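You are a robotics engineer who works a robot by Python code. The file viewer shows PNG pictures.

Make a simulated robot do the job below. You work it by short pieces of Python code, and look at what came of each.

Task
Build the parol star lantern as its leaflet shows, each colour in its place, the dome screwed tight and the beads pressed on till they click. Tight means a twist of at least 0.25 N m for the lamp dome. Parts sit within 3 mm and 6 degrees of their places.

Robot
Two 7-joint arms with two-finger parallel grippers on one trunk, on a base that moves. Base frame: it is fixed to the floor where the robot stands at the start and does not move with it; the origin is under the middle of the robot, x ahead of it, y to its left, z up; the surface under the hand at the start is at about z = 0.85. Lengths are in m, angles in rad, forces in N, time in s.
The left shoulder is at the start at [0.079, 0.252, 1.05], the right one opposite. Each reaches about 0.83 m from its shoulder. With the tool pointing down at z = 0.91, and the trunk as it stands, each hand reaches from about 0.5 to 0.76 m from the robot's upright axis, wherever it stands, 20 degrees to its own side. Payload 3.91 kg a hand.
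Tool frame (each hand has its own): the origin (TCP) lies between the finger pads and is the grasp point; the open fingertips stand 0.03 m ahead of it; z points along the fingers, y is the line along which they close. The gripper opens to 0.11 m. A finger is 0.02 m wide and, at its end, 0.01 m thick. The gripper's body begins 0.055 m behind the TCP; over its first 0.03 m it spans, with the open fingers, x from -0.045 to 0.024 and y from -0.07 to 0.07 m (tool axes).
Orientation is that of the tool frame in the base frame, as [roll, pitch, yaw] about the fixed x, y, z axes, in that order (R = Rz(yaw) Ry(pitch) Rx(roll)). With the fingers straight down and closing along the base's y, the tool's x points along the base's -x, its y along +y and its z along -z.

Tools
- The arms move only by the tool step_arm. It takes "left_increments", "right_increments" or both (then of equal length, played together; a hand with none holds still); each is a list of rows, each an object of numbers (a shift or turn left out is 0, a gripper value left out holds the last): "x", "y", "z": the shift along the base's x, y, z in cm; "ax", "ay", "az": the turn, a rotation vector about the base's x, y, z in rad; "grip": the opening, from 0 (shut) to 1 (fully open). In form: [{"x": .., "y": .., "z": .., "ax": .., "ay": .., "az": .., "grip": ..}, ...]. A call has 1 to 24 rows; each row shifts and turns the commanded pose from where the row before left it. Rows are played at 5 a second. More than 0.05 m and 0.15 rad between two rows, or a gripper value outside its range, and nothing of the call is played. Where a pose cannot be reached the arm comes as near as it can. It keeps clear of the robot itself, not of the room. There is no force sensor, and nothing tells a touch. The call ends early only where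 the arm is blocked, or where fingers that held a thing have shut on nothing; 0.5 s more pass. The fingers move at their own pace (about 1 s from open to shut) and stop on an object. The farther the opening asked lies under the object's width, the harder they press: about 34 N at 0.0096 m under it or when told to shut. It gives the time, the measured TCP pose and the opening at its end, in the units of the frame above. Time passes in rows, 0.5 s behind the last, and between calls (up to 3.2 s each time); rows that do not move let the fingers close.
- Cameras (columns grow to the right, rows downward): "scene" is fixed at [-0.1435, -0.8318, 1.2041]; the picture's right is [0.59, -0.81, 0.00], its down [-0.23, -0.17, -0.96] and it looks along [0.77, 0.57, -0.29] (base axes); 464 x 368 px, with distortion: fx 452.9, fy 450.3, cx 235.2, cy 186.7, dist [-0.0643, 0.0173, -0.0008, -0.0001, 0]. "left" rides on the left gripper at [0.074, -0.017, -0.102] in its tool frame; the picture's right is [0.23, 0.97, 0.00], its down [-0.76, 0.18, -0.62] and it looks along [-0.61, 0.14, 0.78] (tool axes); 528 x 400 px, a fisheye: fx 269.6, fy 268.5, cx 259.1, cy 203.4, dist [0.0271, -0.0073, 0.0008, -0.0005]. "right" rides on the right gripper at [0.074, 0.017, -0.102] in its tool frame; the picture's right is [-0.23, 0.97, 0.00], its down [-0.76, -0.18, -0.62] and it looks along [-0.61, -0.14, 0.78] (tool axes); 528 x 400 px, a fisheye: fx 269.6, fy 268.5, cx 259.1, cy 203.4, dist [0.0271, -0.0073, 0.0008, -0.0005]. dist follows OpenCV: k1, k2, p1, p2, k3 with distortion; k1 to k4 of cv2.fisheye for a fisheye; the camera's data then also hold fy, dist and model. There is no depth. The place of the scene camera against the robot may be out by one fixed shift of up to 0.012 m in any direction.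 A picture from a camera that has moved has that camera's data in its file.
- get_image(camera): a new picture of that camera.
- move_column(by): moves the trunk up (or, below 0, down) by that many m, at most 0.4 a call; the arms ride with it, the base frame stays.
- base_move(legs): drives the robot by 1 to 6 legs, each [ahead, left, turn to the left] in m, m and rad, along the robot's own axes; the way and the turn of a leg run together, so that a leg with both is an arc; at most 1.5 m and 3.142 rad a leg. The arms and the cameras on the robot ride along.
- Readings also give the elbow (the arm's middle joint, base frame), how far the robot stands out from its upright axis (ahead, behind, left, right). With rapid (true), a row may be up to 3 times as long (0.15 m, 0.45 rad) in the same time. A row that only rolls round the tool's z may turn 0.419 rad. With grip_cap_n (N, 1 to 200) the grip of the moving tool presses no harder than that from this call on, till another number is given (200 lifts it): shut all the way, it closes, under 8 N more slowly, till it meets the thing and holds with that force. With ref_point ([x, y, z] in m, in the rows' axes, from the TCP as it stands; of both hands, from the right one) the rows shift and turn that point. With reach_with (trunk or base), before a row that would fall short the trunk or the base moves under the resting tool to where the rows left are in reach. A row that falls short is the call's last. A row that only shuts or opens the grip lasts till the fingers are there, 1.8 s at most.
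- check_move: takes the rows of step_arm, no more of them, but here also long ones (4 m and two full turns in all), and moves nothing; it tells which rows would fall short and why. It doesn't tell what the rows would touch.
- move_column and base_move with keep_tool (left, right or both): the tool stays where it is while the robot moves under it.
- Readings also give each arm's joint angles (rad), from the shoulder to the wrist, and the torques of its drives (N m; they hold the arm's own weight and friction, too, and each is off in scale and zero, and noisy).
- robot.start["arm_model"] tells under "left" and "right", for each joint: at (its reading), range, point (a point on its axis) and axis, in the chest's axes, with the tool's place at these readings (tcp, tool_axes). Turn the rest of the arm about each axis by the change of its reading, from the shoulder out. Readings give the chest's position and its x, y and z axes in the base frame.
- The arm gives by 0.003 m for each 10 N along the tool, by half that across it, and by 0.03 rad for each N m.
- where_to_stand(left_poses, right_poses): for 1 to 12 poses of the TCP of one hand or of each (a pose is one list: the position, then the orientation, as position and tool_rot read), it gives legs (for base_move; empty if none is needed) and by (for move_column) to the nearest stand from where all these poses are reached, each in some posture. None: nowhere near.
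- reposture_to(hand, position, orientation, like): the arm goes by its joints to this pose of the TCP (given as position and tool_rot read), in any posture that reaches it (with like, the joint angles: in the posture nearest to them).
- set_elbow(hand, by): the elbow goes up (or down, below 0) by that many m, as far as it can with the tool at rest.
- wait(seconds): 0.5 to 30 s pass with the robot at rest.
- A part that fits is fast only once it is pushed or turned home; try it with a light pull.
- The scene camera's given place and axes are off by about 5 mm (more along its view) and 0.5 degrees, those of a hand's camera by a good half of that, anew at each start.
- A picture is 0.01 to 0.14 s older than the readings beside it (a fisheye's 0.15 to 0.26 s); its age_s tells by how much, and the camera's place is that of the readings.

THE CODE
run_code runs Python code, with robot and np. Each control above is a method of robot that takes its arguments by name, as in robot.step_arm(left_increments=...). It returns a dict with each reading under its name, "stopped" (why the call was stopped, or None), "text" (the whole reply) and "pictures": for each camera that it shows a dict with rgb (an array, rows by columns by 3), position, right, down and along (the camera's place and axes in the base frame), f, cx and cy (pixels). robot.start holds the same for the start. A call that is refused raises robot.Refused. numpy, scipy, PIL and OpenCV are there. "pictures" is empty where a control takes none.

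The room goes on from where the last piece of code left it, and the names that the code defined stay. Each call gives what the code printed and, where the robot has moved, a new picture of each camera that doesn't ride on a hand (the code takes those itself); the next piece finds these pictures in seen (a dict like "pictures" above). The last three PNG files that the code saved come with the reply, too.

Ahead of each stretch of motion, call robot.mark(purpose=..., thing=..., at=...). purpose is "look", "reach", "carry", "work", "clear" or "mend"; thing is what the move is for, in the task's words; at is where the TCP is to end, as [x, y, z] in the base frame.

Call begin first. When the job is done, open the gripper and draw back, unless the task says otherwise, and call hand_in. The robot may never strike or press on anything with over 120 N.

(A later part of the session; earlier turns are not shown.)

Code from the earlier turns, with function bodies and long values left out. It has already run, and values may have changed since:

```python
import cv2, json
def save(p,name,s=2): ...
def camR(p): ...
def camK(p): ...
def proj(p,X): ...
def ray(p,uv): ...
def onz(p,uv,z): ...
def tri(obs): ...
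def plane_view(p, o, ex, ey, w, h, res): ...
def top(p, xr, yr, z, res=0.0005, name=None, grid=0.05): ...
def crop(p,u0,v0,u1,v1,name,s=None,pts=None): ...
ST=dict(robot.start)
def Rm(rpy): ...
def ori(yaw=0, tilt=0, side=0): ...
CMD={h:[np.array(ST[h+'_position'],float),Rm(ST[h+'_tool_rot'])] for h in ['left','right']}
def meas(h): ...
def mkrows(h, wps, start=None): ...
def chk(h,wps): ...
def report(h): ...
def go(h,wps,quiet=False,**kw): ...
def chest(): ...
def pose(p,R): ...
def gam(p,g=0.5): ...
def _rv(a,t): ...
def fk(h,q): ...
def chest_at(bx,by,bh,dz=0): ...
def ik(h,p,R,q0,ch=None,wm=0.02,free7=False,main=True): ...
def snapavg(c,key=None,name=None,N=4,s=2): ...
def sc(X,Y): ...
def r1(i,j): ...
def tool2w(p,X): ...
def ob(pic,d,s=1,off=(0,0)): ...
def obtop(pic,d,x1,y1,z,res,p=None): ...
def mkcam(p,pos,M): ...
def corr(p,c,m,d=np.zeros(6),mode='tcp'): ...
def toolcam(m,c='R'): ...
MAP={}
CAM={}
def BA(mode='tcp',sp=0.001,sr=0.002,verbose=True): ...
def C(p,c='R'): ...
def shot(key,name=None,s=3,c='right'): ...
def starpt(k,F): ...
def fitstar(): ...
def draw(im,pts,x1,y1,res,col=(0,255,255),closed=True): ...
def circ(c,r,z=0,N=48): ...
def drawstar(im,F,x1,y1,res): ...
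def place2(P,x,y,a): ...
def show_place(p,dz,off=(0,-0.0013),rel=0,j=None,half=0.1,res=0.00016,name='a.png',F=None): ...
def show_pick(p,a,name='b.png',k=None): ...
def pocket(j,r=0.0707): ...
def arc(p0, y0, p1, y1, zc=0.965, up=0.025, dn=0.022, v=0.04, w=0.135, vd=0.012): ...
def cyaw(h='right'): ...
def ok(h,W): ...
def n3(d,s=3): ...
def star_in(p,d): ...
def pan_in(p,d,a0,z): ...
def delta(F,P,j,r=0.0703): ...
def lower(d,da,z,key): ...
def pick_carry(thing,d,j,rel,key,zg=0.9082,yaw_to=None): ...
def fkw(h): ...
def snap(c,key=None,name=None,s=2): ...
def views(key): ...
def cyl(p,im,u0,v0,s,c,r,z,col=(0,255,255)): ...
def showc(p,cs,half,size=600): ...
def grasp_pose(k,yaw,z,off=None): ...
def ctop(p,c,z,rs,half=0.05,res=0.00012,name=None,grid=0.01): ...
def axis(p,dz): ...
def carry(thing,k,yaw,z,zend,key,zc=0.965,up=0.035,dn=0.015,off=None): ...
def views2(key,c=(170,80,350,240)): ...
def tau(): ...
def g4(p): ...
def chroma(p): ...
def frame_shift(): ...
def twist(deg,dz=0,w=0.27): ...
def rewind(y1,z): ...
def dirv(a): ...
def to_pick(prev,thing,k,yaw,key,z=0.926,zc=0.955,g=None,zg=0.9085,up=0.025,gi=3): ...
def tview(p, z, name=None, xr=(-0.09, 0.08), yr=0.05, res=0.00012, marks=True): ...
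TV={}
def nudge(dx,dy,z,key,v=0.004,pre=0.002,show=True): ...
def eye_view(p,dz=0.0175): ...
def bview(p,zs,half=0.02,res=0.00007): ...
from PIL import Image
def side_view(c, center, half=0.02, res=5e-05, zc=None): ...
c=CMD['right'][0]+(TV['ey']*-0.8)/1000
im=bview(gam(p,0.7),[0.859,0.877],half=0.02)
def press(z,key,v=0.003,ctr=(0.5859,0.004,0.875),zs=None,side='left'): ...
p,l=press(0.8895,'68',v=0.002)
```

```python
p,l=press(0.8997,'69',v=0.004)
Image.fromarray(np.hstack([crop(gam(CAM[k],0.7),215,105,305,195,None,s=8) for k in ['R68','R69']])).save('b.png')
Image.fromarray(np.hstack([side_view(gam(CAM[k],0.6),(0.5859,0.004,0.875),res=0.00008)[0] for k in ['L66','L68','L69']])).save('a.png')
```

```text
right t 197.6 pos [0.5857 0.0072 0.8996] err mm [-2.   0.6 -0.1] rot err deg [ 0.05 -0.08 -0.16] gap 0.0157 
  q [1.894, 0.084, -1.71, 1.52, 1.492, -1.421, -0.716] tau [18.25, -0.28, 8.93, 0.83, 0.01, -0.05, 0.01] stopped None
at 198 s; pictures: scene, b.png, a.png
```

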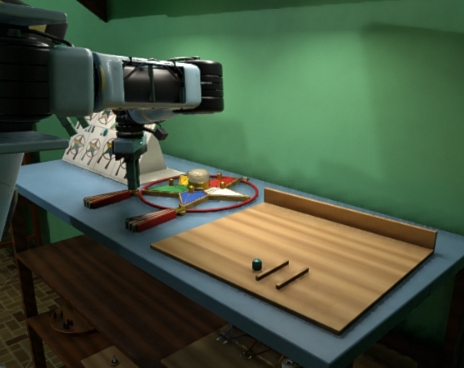

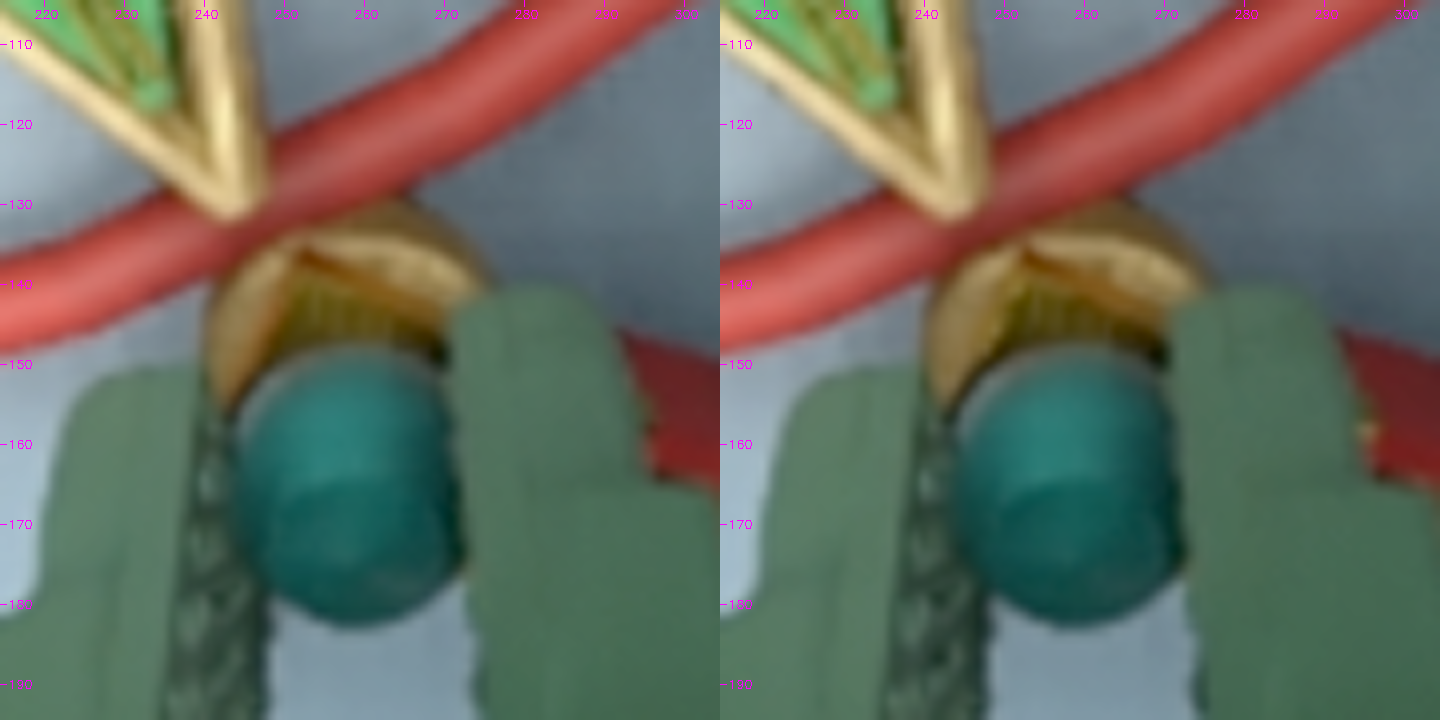

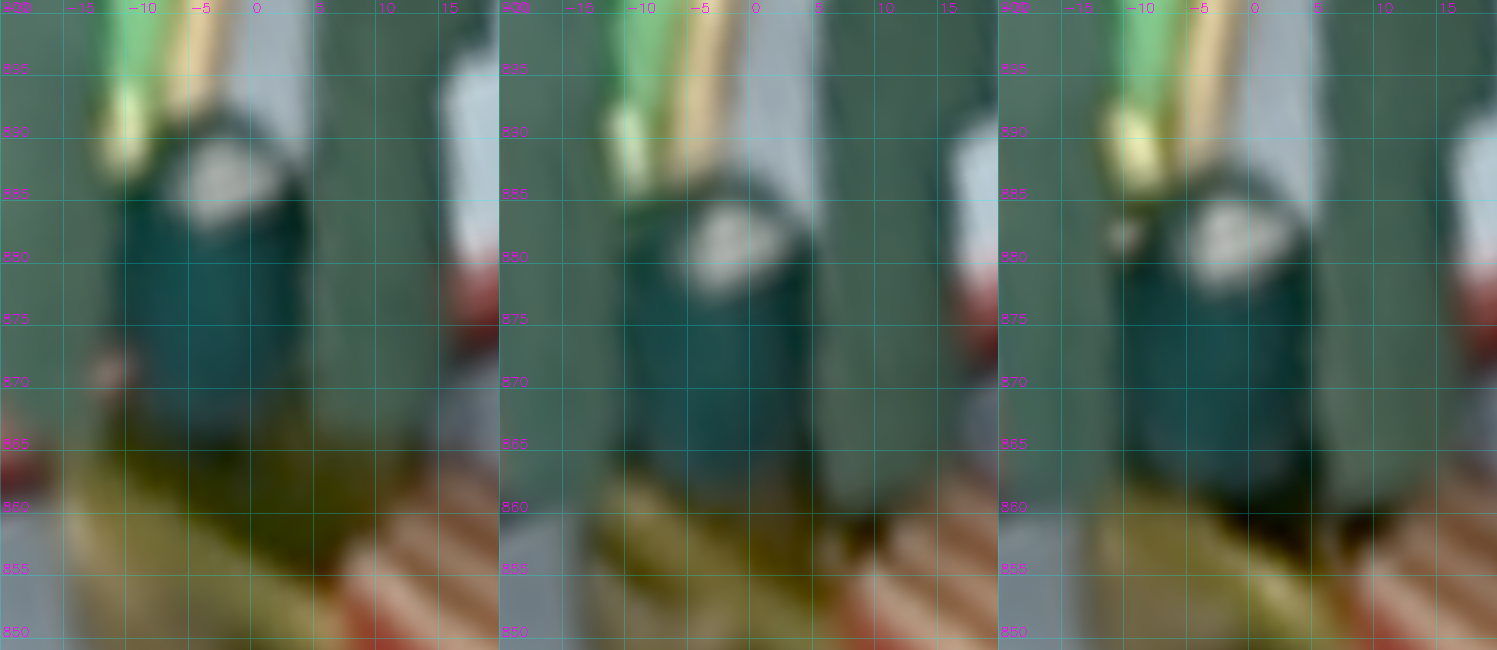

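```python
p,l=press(0.9013,'70',v=0.004)
Image.fromarray(np.hstack([crop(gam(CAM[k],0.7),215,105,305,195,None,s=6) for k in ['R66','R69','R70']])).save('b.png')
Image.fromarray(np.hstack([side_view(gam(CAM[k],0.6),(0.5859,0.004,0.875),res=0.00008)[0] for k in ['L66','L69','L70']])).save('a.png')
```

```text
right t 198.1 pos [0.5881 0.0067 0.9002] err mm [ 0.4  0.1 -1.1] rot err deg [ 0.05 -0.08 -0.16] gap 0.0157 
  q [1.895, 0.086, -1.709, 1.52, 1.492, -1.421, -0.716] tau [18.95, -0.43, 9.27, 0.51, 0.13, -0.03, -0.05] stopped None
at 198 s; pictures: scene, b.png, a.png
```

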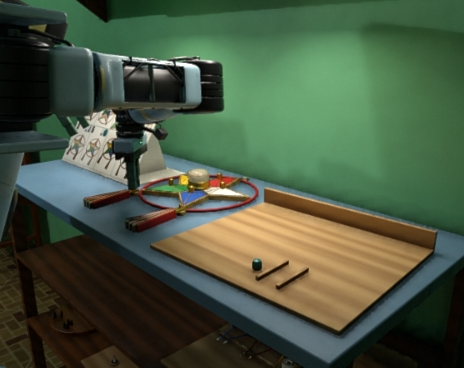

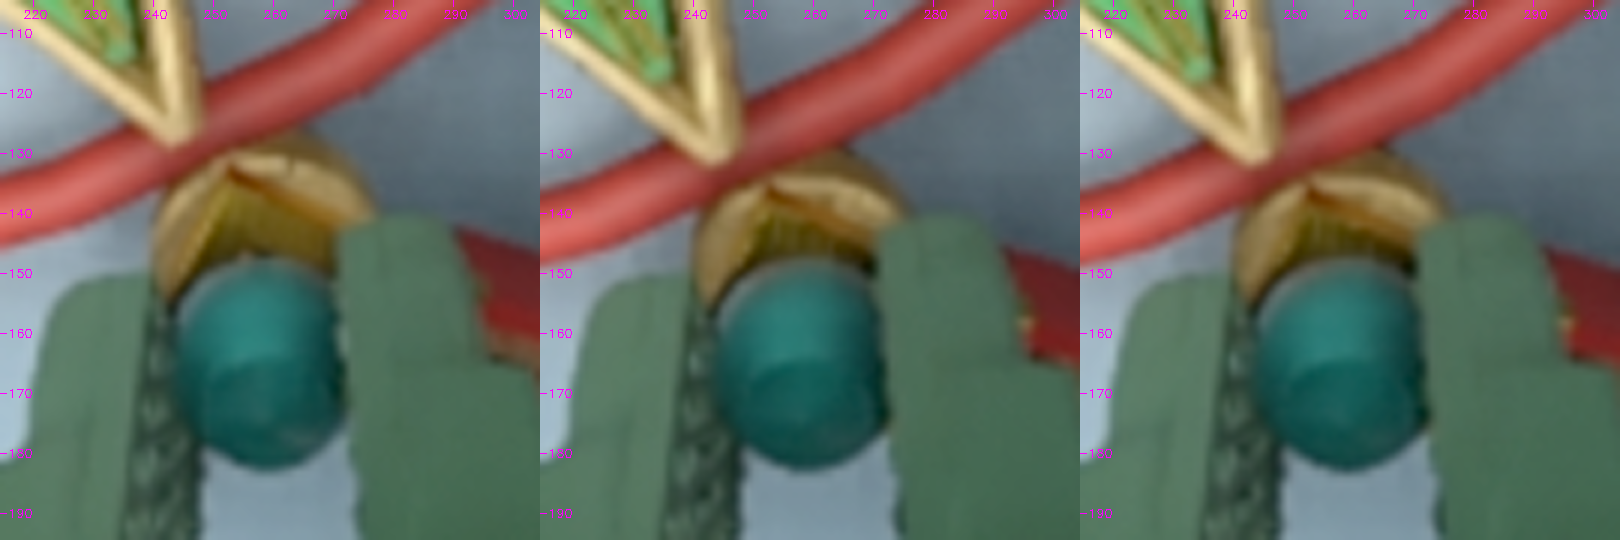

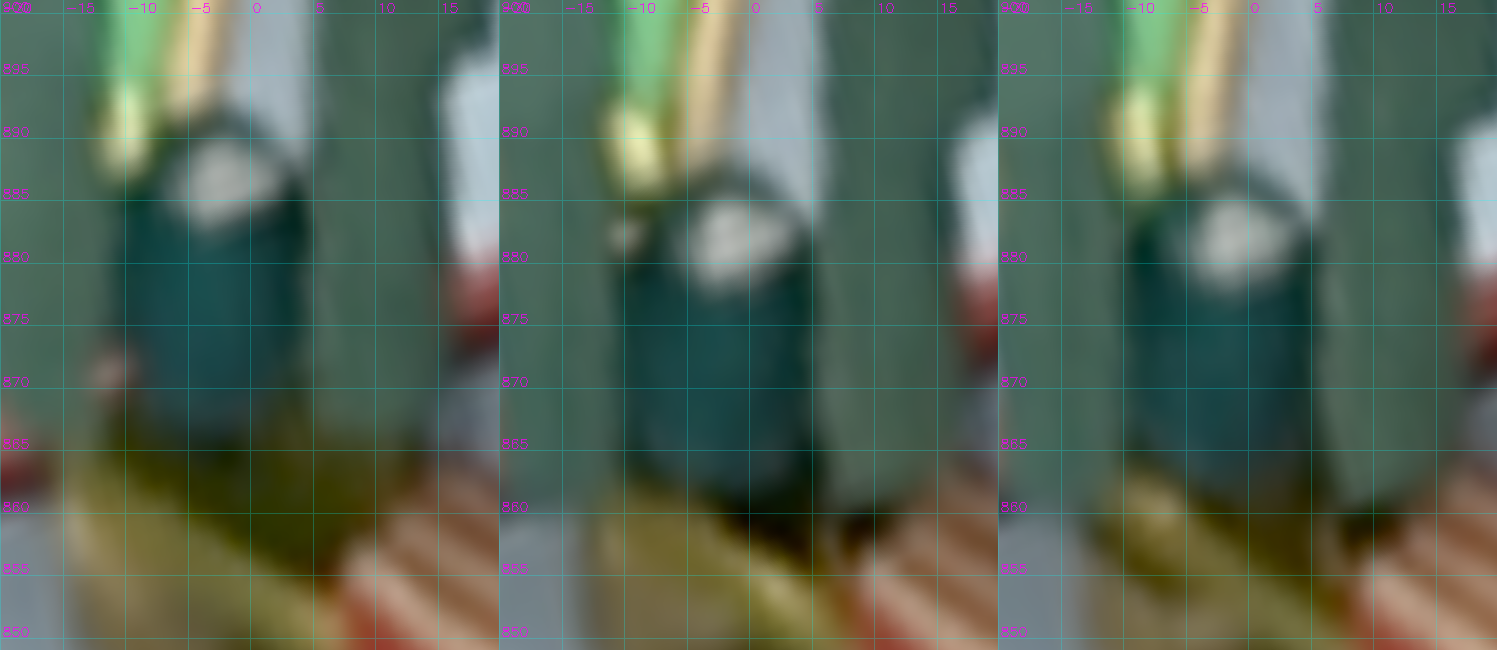

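```python
c=CMD['right'][0]
robot.mark(purpose='clear',thing='bead',at=[float(c[0]),float(c[1]),0.935])
go('right',[dict(g=0.034,n=1)])
p=to_pick('bead','bead',np.array(MAP['b1'][:2])+[0.0012,-0.0006],83,'R71',z=0.912,zc=0.945,g=None,zg=0.8893,up=0.035)
Image.fromarray(bview(p,[0.858,0.8645,0.872])).save('b.png')
l=shot('L71',c='left')
Image.fromarray(np.hstack([side_view(gam(CAM[k],0.6),(0.5859,0.004,0.875),res=0.00008)[0] for k in ['L65','L70','L71']])).save('c.png')
```

```text
right t 198.7 pos [0.5879 0.0071 0.9018] err mm [0.2 0.5 0.5] rot err deg [ 0.12 -0.1  -0.16] gap 0.0338 
  q [1.897, 0.086, -1.705, 1.522, 1.494, -1.422, -0.717] tau [17.83, -1.26, 7.56, 0.07, 0.05, -0.05, 0.0] stopped None
every row is in reach
right t 203.3 pos [ 0.4228 -0.4729  0.9132] err mm [-1.5 -0.3  1.2] rot err deg [ 0.12  0.02 -0.29] gap 0.0338 
  q [1.861, 1.648, -1.691, 2.227, 1.433, -1.375, -0.922] tau [5.53, 1.05, 6.94, 0.77, -0.06, -0.04, -0.01] stopped None
at 203 s; pictures: scene, a.png, b.png, c.png
```

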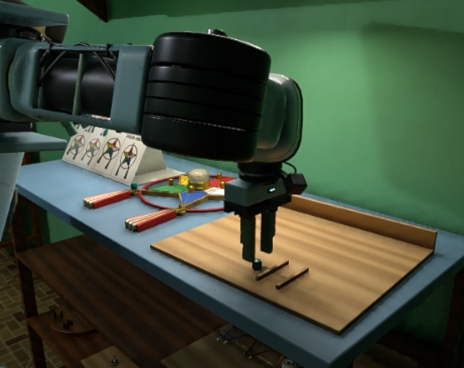

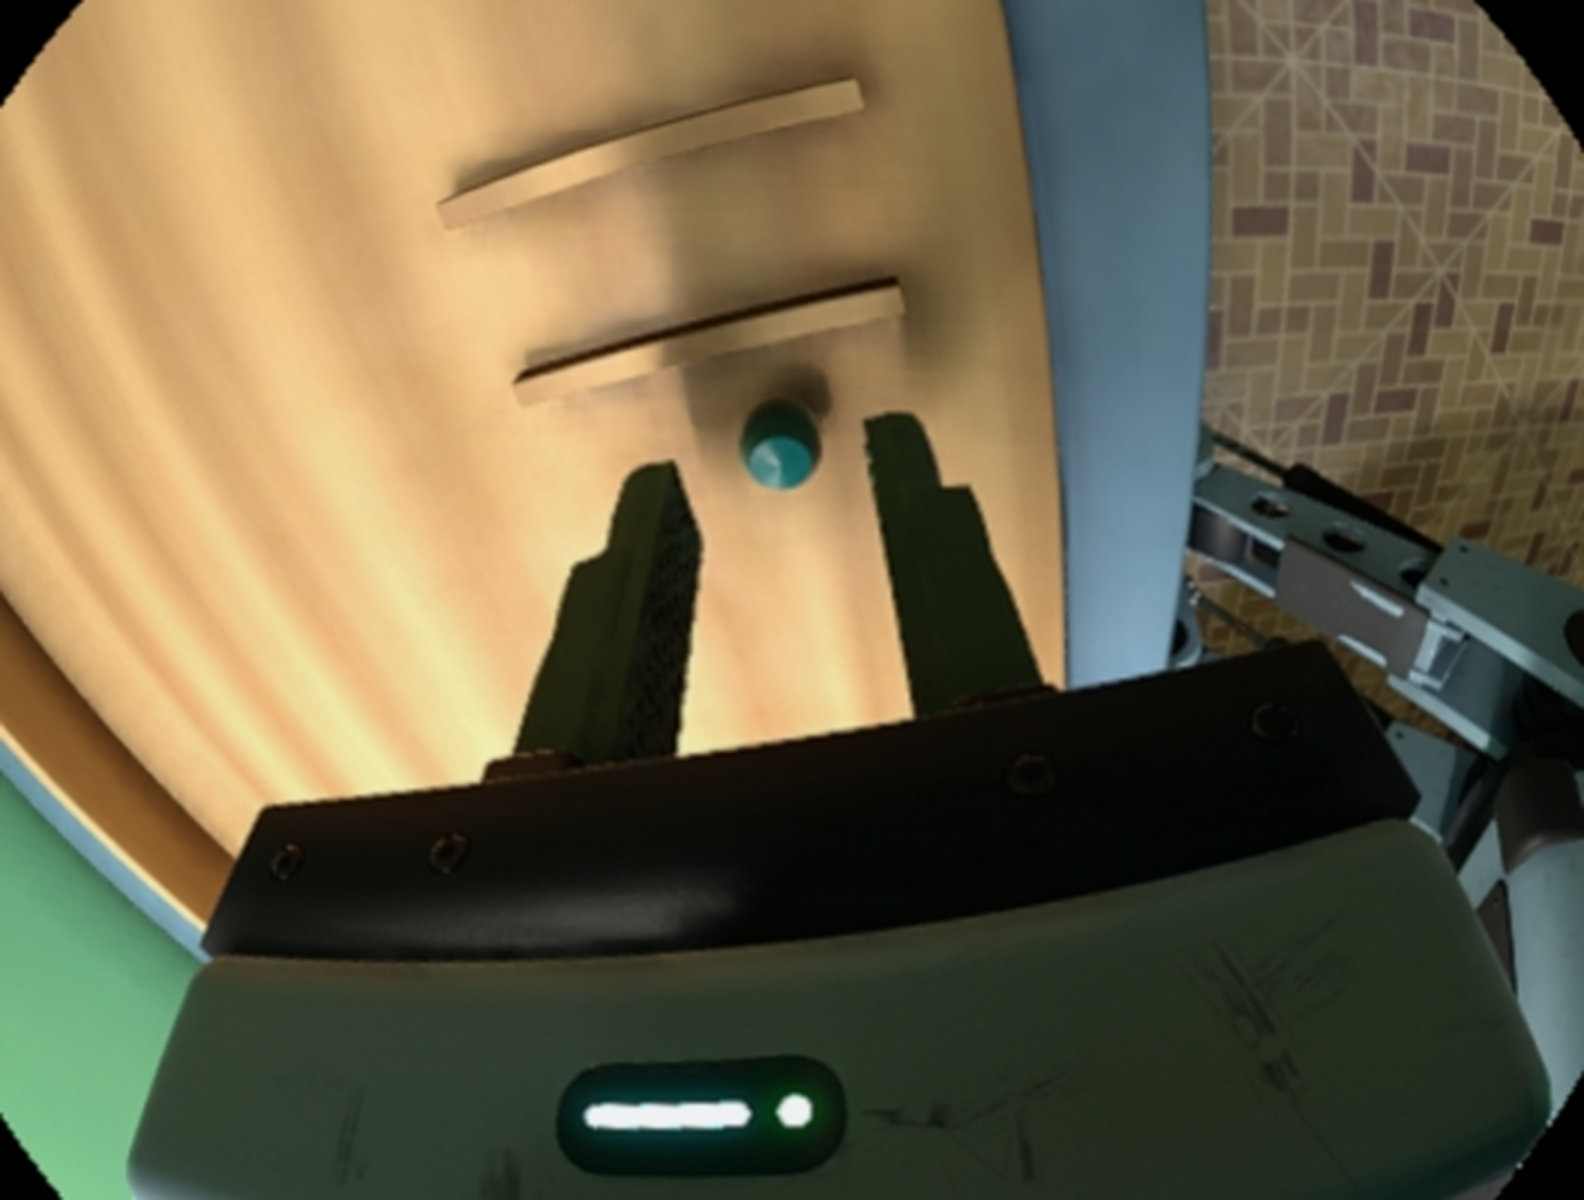

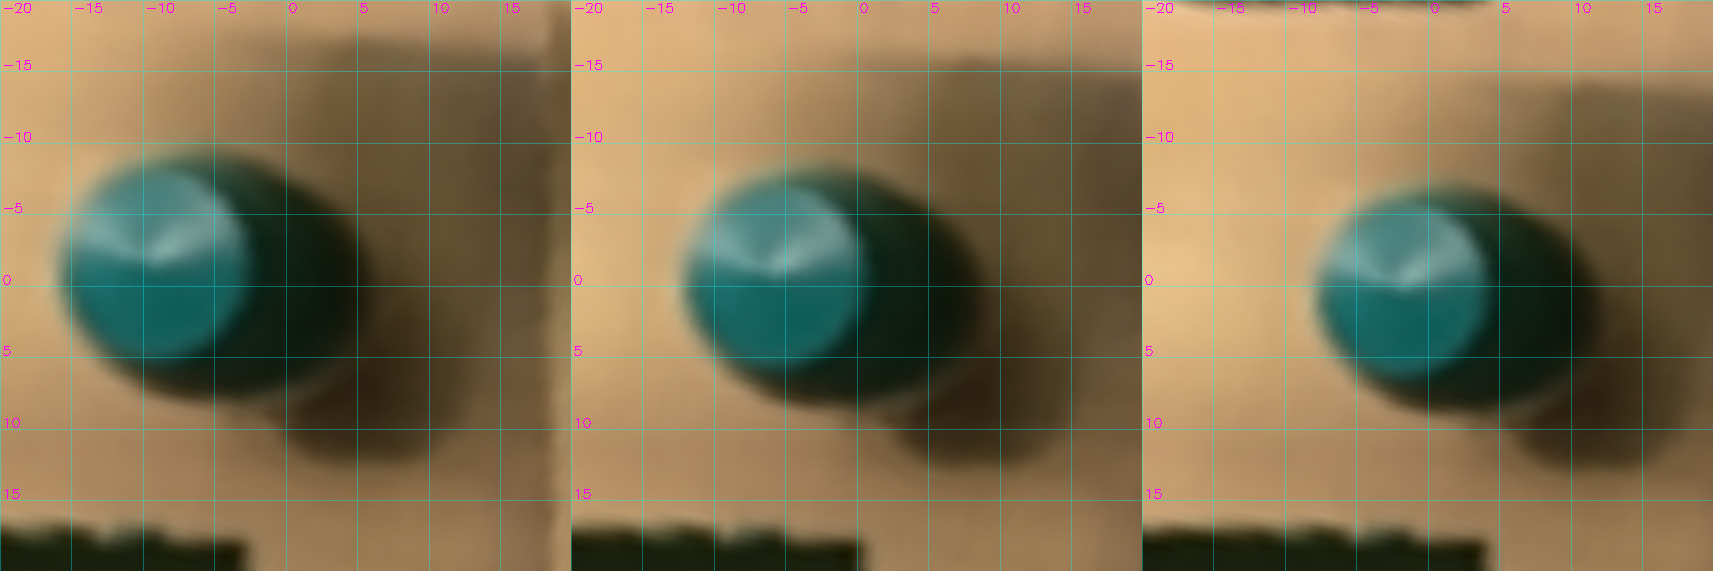

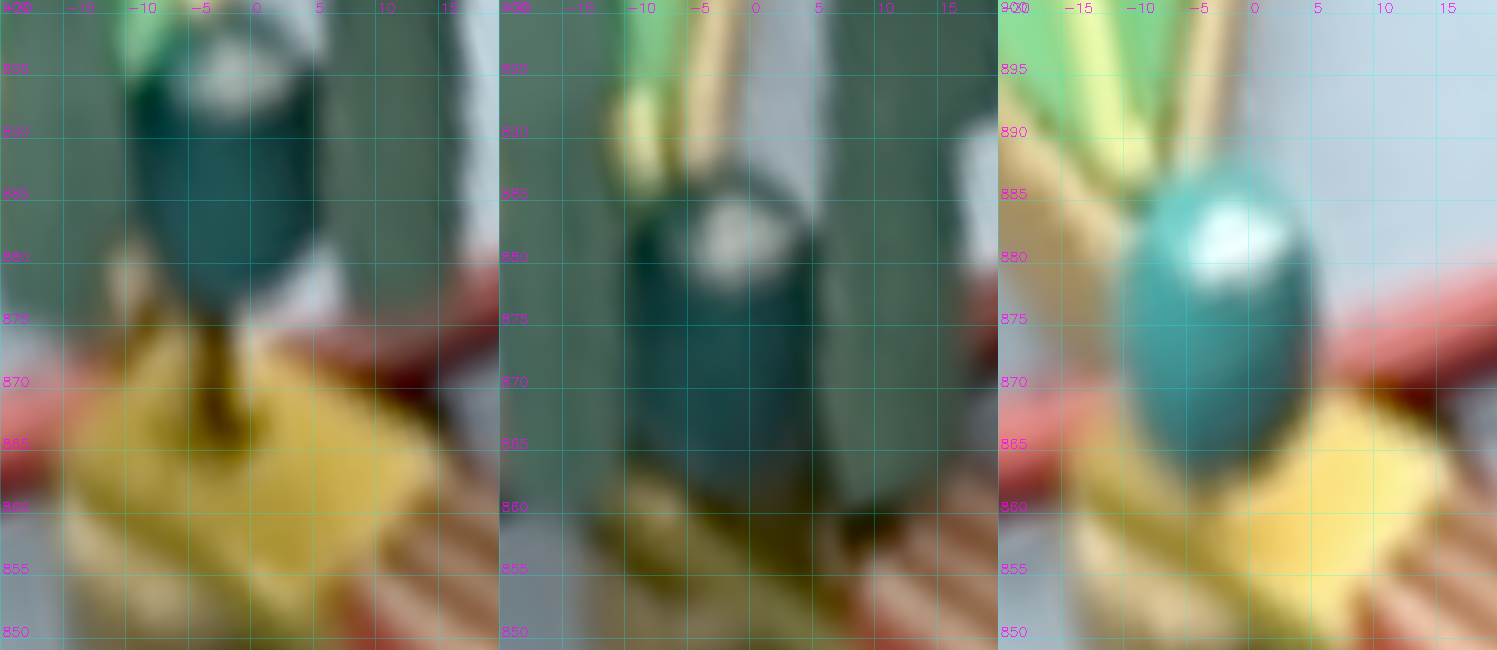

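```python
tview(p,0.8645)
c=CMD['right'][0]+TV['ex']*-0.001
robot.mark(purpose='reach',thing='bead',at=[float(c[0]),float(c[1]),0.8893])
go('right',[dict(p=[c[0],c[1],0.8893],v=0.008,g=0.026),dict(n=1),dict(g=0.0,n=1)],grip_cap_n=200)
p=shot('R72')
if 0.013<ST['right_finger_gap']<0.018:
    p=carry('bead',np.array([0.5538,-0.1818]),43,0.914,0.8968,'R73',zc=0.94,up=0.03,dn=0.014)
    Image.fromarray(np.hstack([bview(gam(p,0.7),[0.859,0.863,0.889])])).save('b.png')
    s=shot('S73',c='scene')
    Image.fromarray(crop(gam(s,0.6),150,170,220,235,None,s=14)).save('c.png')
```

```text
right t 204.8 pos [ 0.4228 -0.4715  0.8897] err mm [-1.7  0.1  0.4] rot err deg [ 0.12  0.02 -0.29] gap 0.0153 
  q [1.813, 1.627, -1.723, 2.208, 1.388, -1.311, -0.908] tau [6.13, 2.44, 7.1, 1.11, 0.02, 0.01, -0.05] stopped None
every row is in reach
right t 208.5 pos [ 0.552  -0.1807  0.9143] err mm [-1.5  0.7  0.3] rot err deg [-0.18  0.06 -0.4 ] gap 0.0153 
  q [1.925, 0.656, -1.71, 1.99, 1.463, -1.435, 0.527] tau [15.64, -0.12, 7.79, 0.68, -0.03, -0.01, -0.03] stopped None
at 208 s; pictures: scene, a.png, b.png, c.png
```

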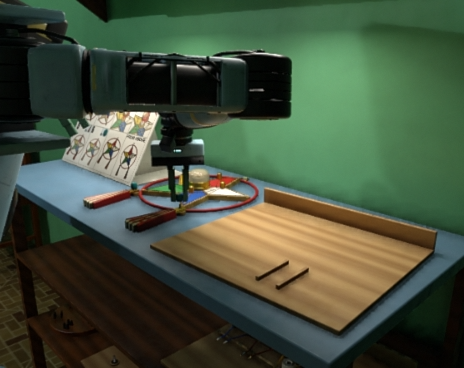

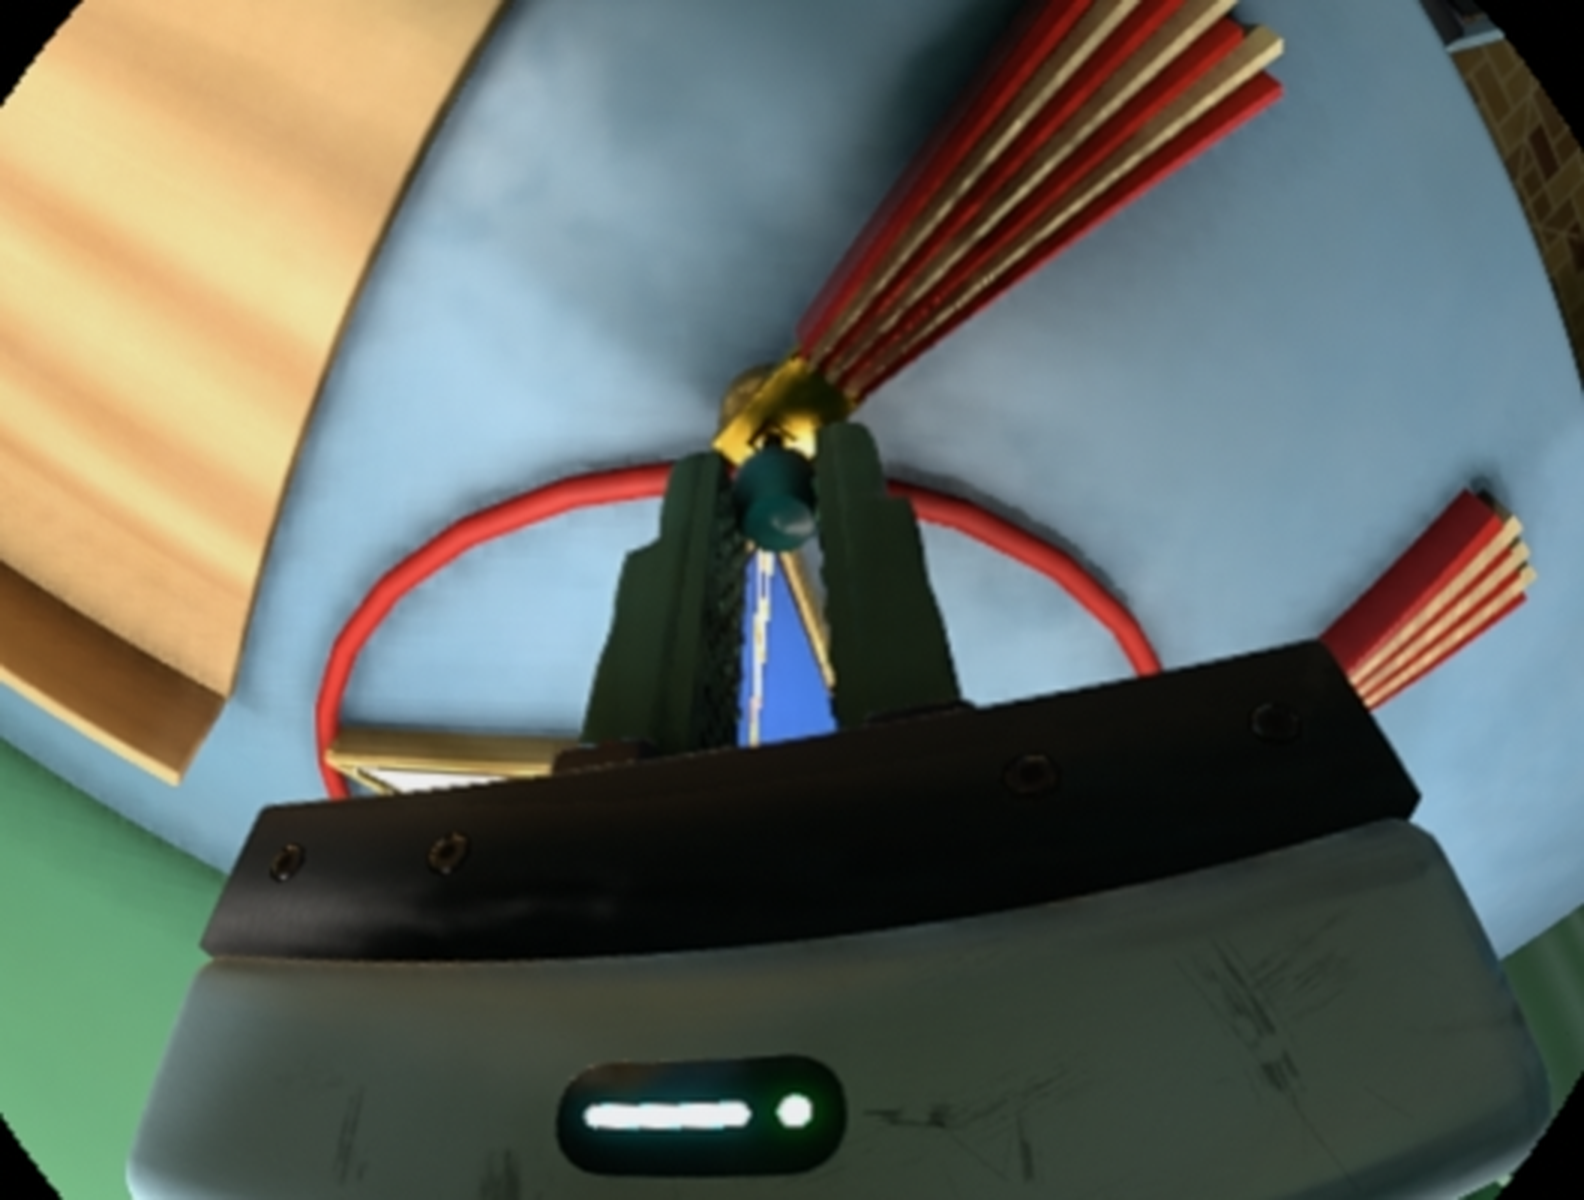

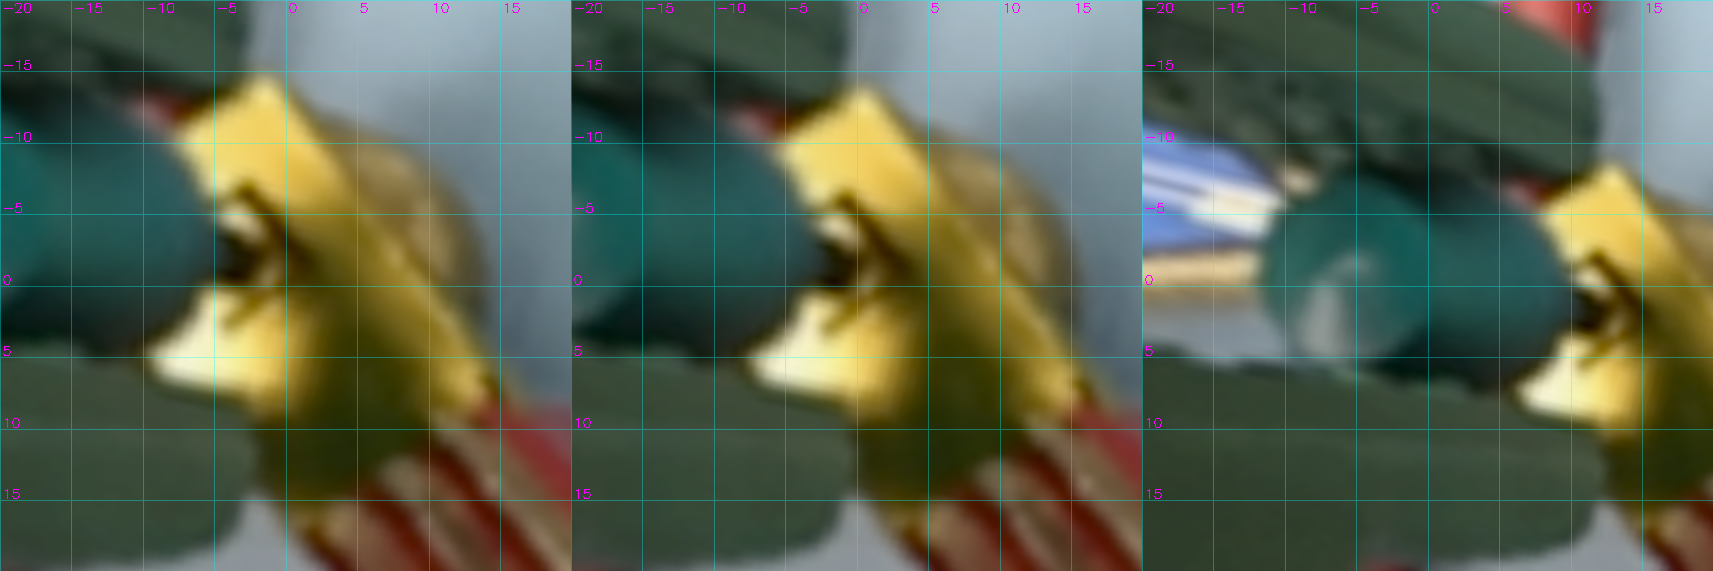

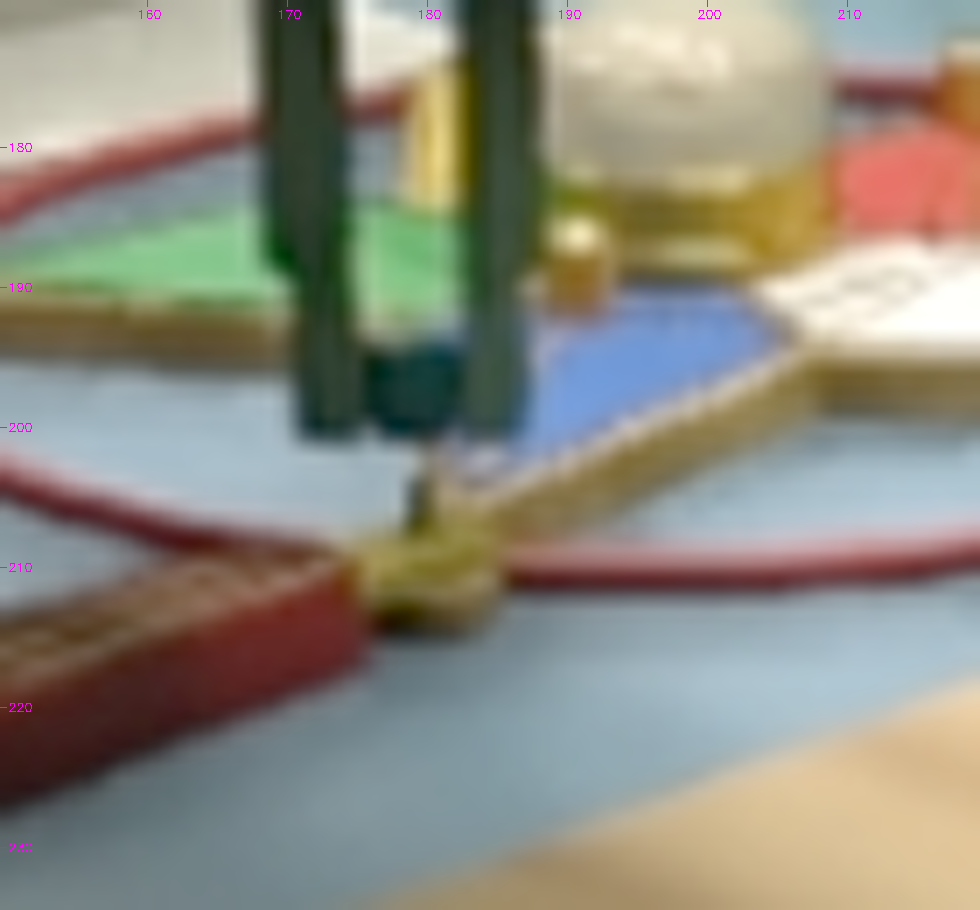

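```python
def circ(im,cx,cy,r,half=0.02,res=0.00005):
    im=im.copy(); 
    for a in np.arange(0,360,6): cv2.circle(im,(int(((cx+r*np.cos(np.radians(a)))/1000+half)/res),int(((cy+r*np.sin(np.radians(a)))/1000+half)/res)),1,(255,0,255),-1)
    return im
A=circ(bview(gam(CAM['R65'],0.7),[0.859],res=0.00005),0.3,-1.0,11.7)
B=circ(bview(gam(CAM['R73'],0.7),[0.859],res=0.00005),0.3,-1.0,11.7)
print(CAM['R65']['tcp'][0],CAM['R73']['tcp'][0])
Image.fromarray(np.hstack([A,B])).save('a.png')
l=shot('L73',c='left')
c0=onz(l,(528-1-1240/3,400-1-742/3),0.865)[0]; print(c0)
im,ex=side_view(gam(l,0.6),[c0[0],c0[1],0.875],half=0.03,res=0.0001); Image.fromarray(im).save('b.png'); print(ex@TV['ex'],ex@TV['ey'])
```

```text
[0.5862 0.0076 0.9125] [ 0.552  -0.1807  0.9143]
[ 0.55159366 -0.17869973  0.865     ]
0.864191717594085 0.5031626727429064
at 208 s; pictures: a.png, b.png
```

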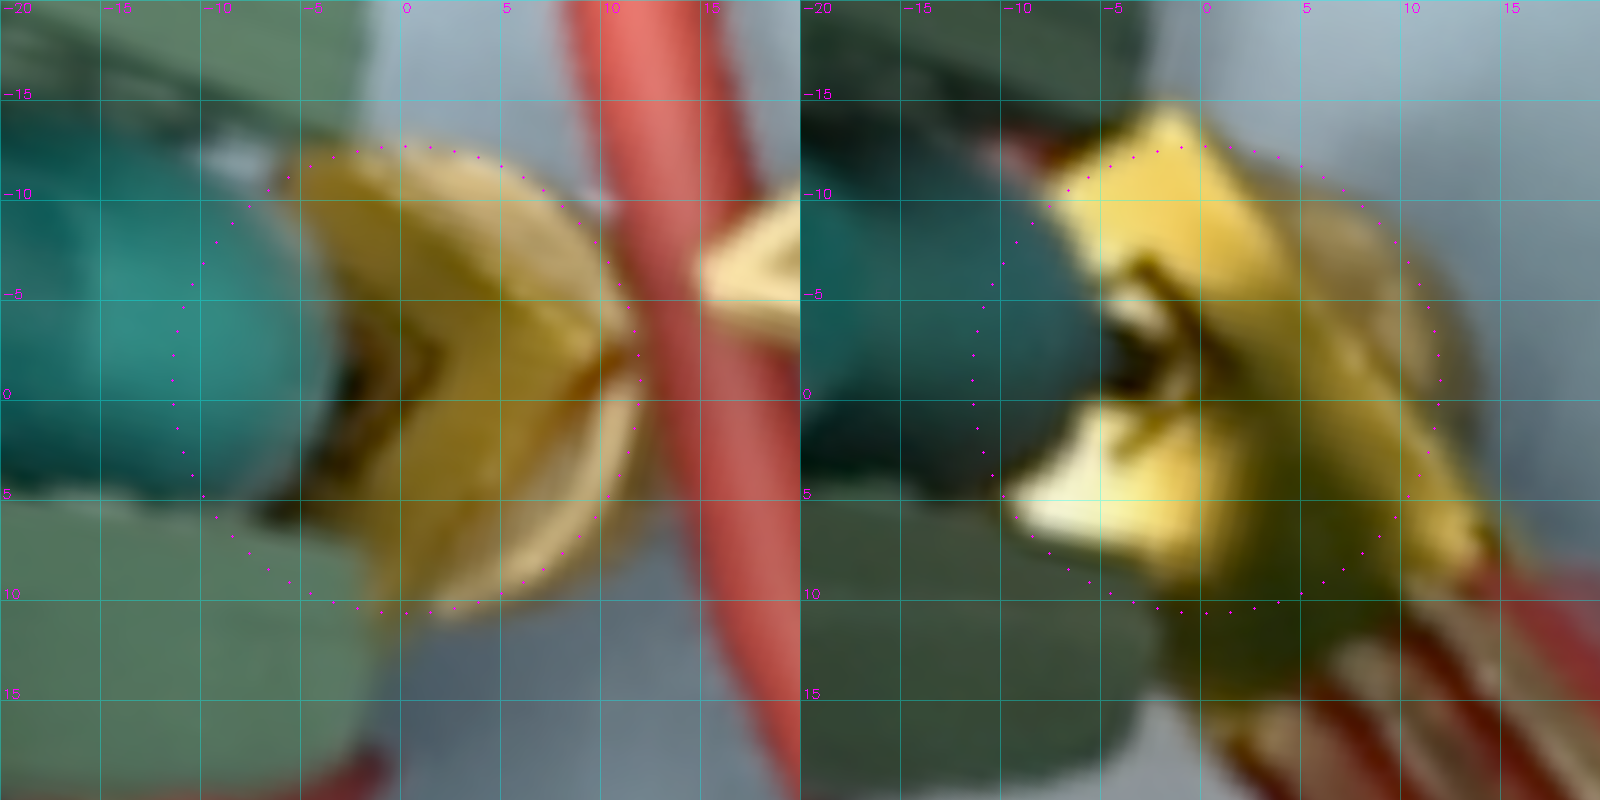

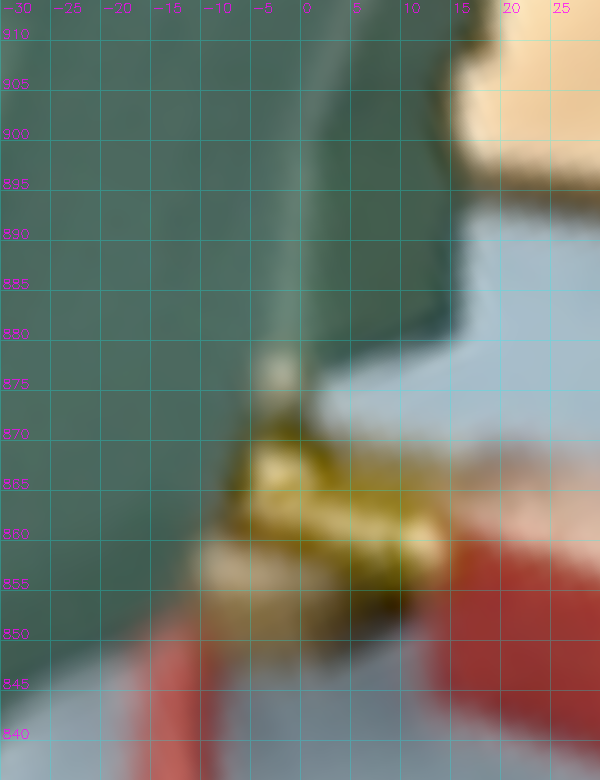

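```python
tview(CAM['R73'],0.863); t0=tau().copy()
c=CMD['right'][0]+(TV['ey']*-0.6+TV['ex']*-0.1)/1000
robot.mark(purpose='work',thing='bead',at=[float(c[0]),float(c[1]),0.8968])
p=nudge(-0.1,-0.6,0.9015,'R74',v=0.003,show=False); s=shot('S74',c='scene')
keys=['73','74']
if t0[0]-tau()[0]<0.8 and t0[2]-tau()[2]<0.7:
    c=CMD['right'][0].copy(); c[2]=0.8900
    go('right',[dict(p=c,v=0.0025)])
    shot('R75'); shot('S75',c='scene'); keys.append('75')
Image.fromarray(np.hstack([crop(gam(CAM['R'+k],0.7),215,105,305,195,None,s=6) for k in keys])).save('a.png')
Image.fromarray(np.hstack([crop(gam(CAM['S'+k],0.6),162,185,198,222,None,s=14) for k in keys])).save('b.png')
```

```text
right t 209.9 pos [ 0.5515 -0.1826  0.9017] err mm [-2.4 -0.8  0.2] rot err deg [-0.18  0.06 -0.28] gap 0.0153 
  q [1.902, 0.653, -1.721, 1.977, 1.436, -1.419, 0.524] tau [15.35, 0.23, 7.47, 0.84, -0.02, 0.1, -0.01] stopped None
right t 211.1 pos [ 0.5517 -0.1812  0.8985] err mm [-2.2  0.6  8.5] rot err deg [-0.11 -0.1  -0.34] gap 0.0153 
  q [1.894, 0.651, -1.723, 1.974, 1.426, -1.414, 0.524] tau [8.77, -1.38, 3.21, -0.46, -0.37, 0.71, -0.09] stopped None
at 211 s; pictures: scene, a.png, b.png
```

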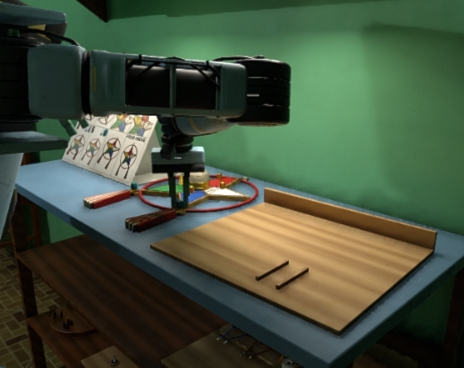

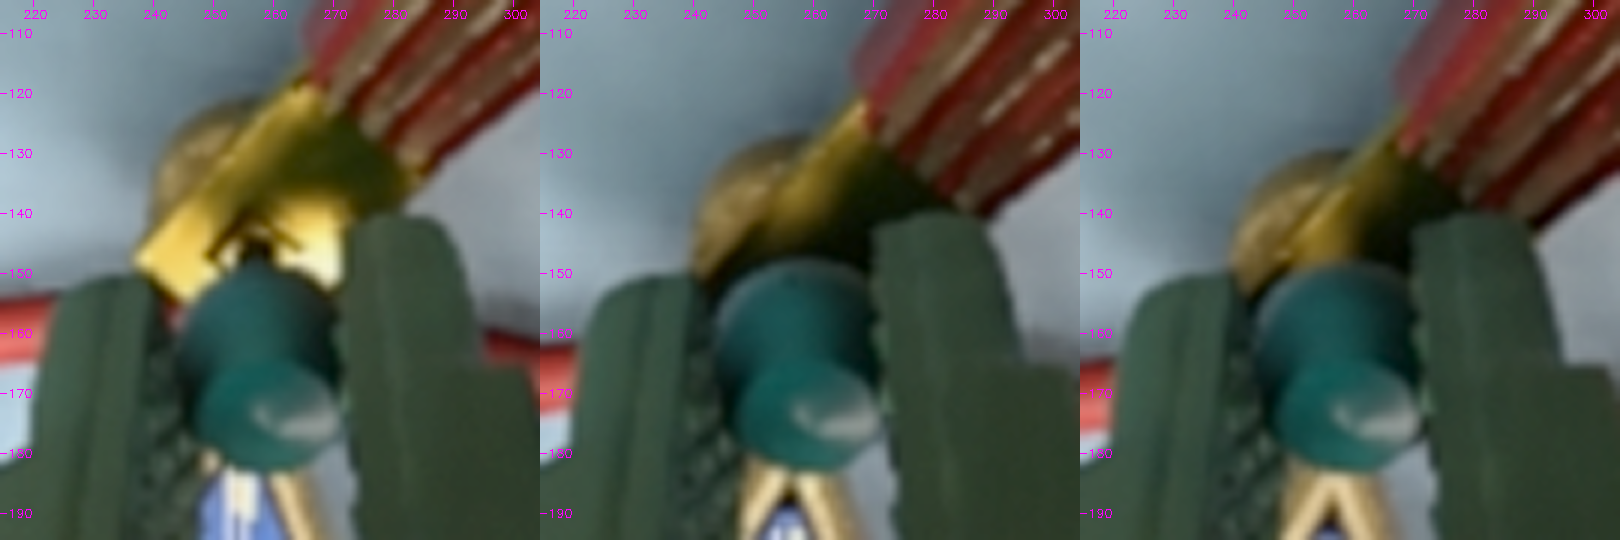

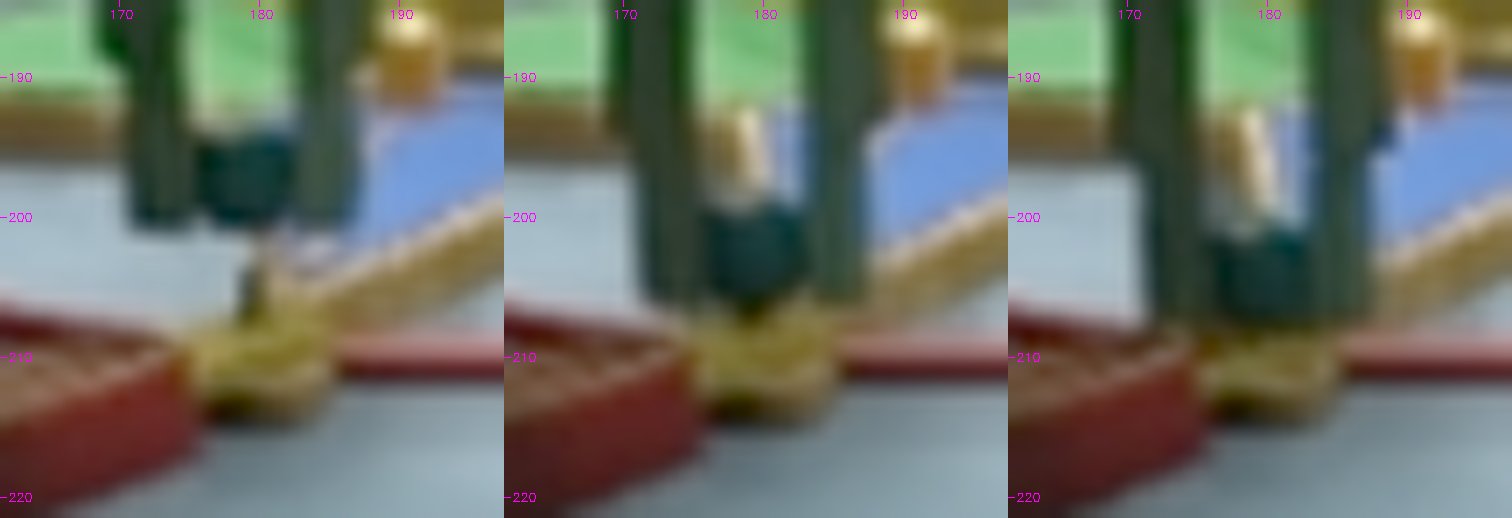

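```python
c=CMD['right'][0].copy(); c[2]=0.9013
go('right',[dict(p=c,v=0.004)])
shot('R76'); shot('S76',c='scene'); keys=['74','75','76']
Image.fromarray(np.hstack([crop(gam(CAM['R'+k],0.7),215,105,305,195,None,s=6) for k in keys])).save('a.png')
Image.fromarray(np.hstack([crop(gam(CAM['S'+k],0.6),162,185,198,222,None,s=14) for k in keys])).save('b.png')
```

```text
right t 212.2 pos [ 0.5536 -0.1811  0.9017] err mm [-0.3  0.7  0.4] rot err deg [-0.22  0.11 -0.22] gap 0.0153 
  q [1.899, 0.651, -1.716, 1.979, 1.433, -1.424, 0.527] tau [16.82, -0.53, 8.5, 1.29, 0.26, -0.06, -0.04] stopped None
at 212 s; pictures: scene, a.png, b.png
```

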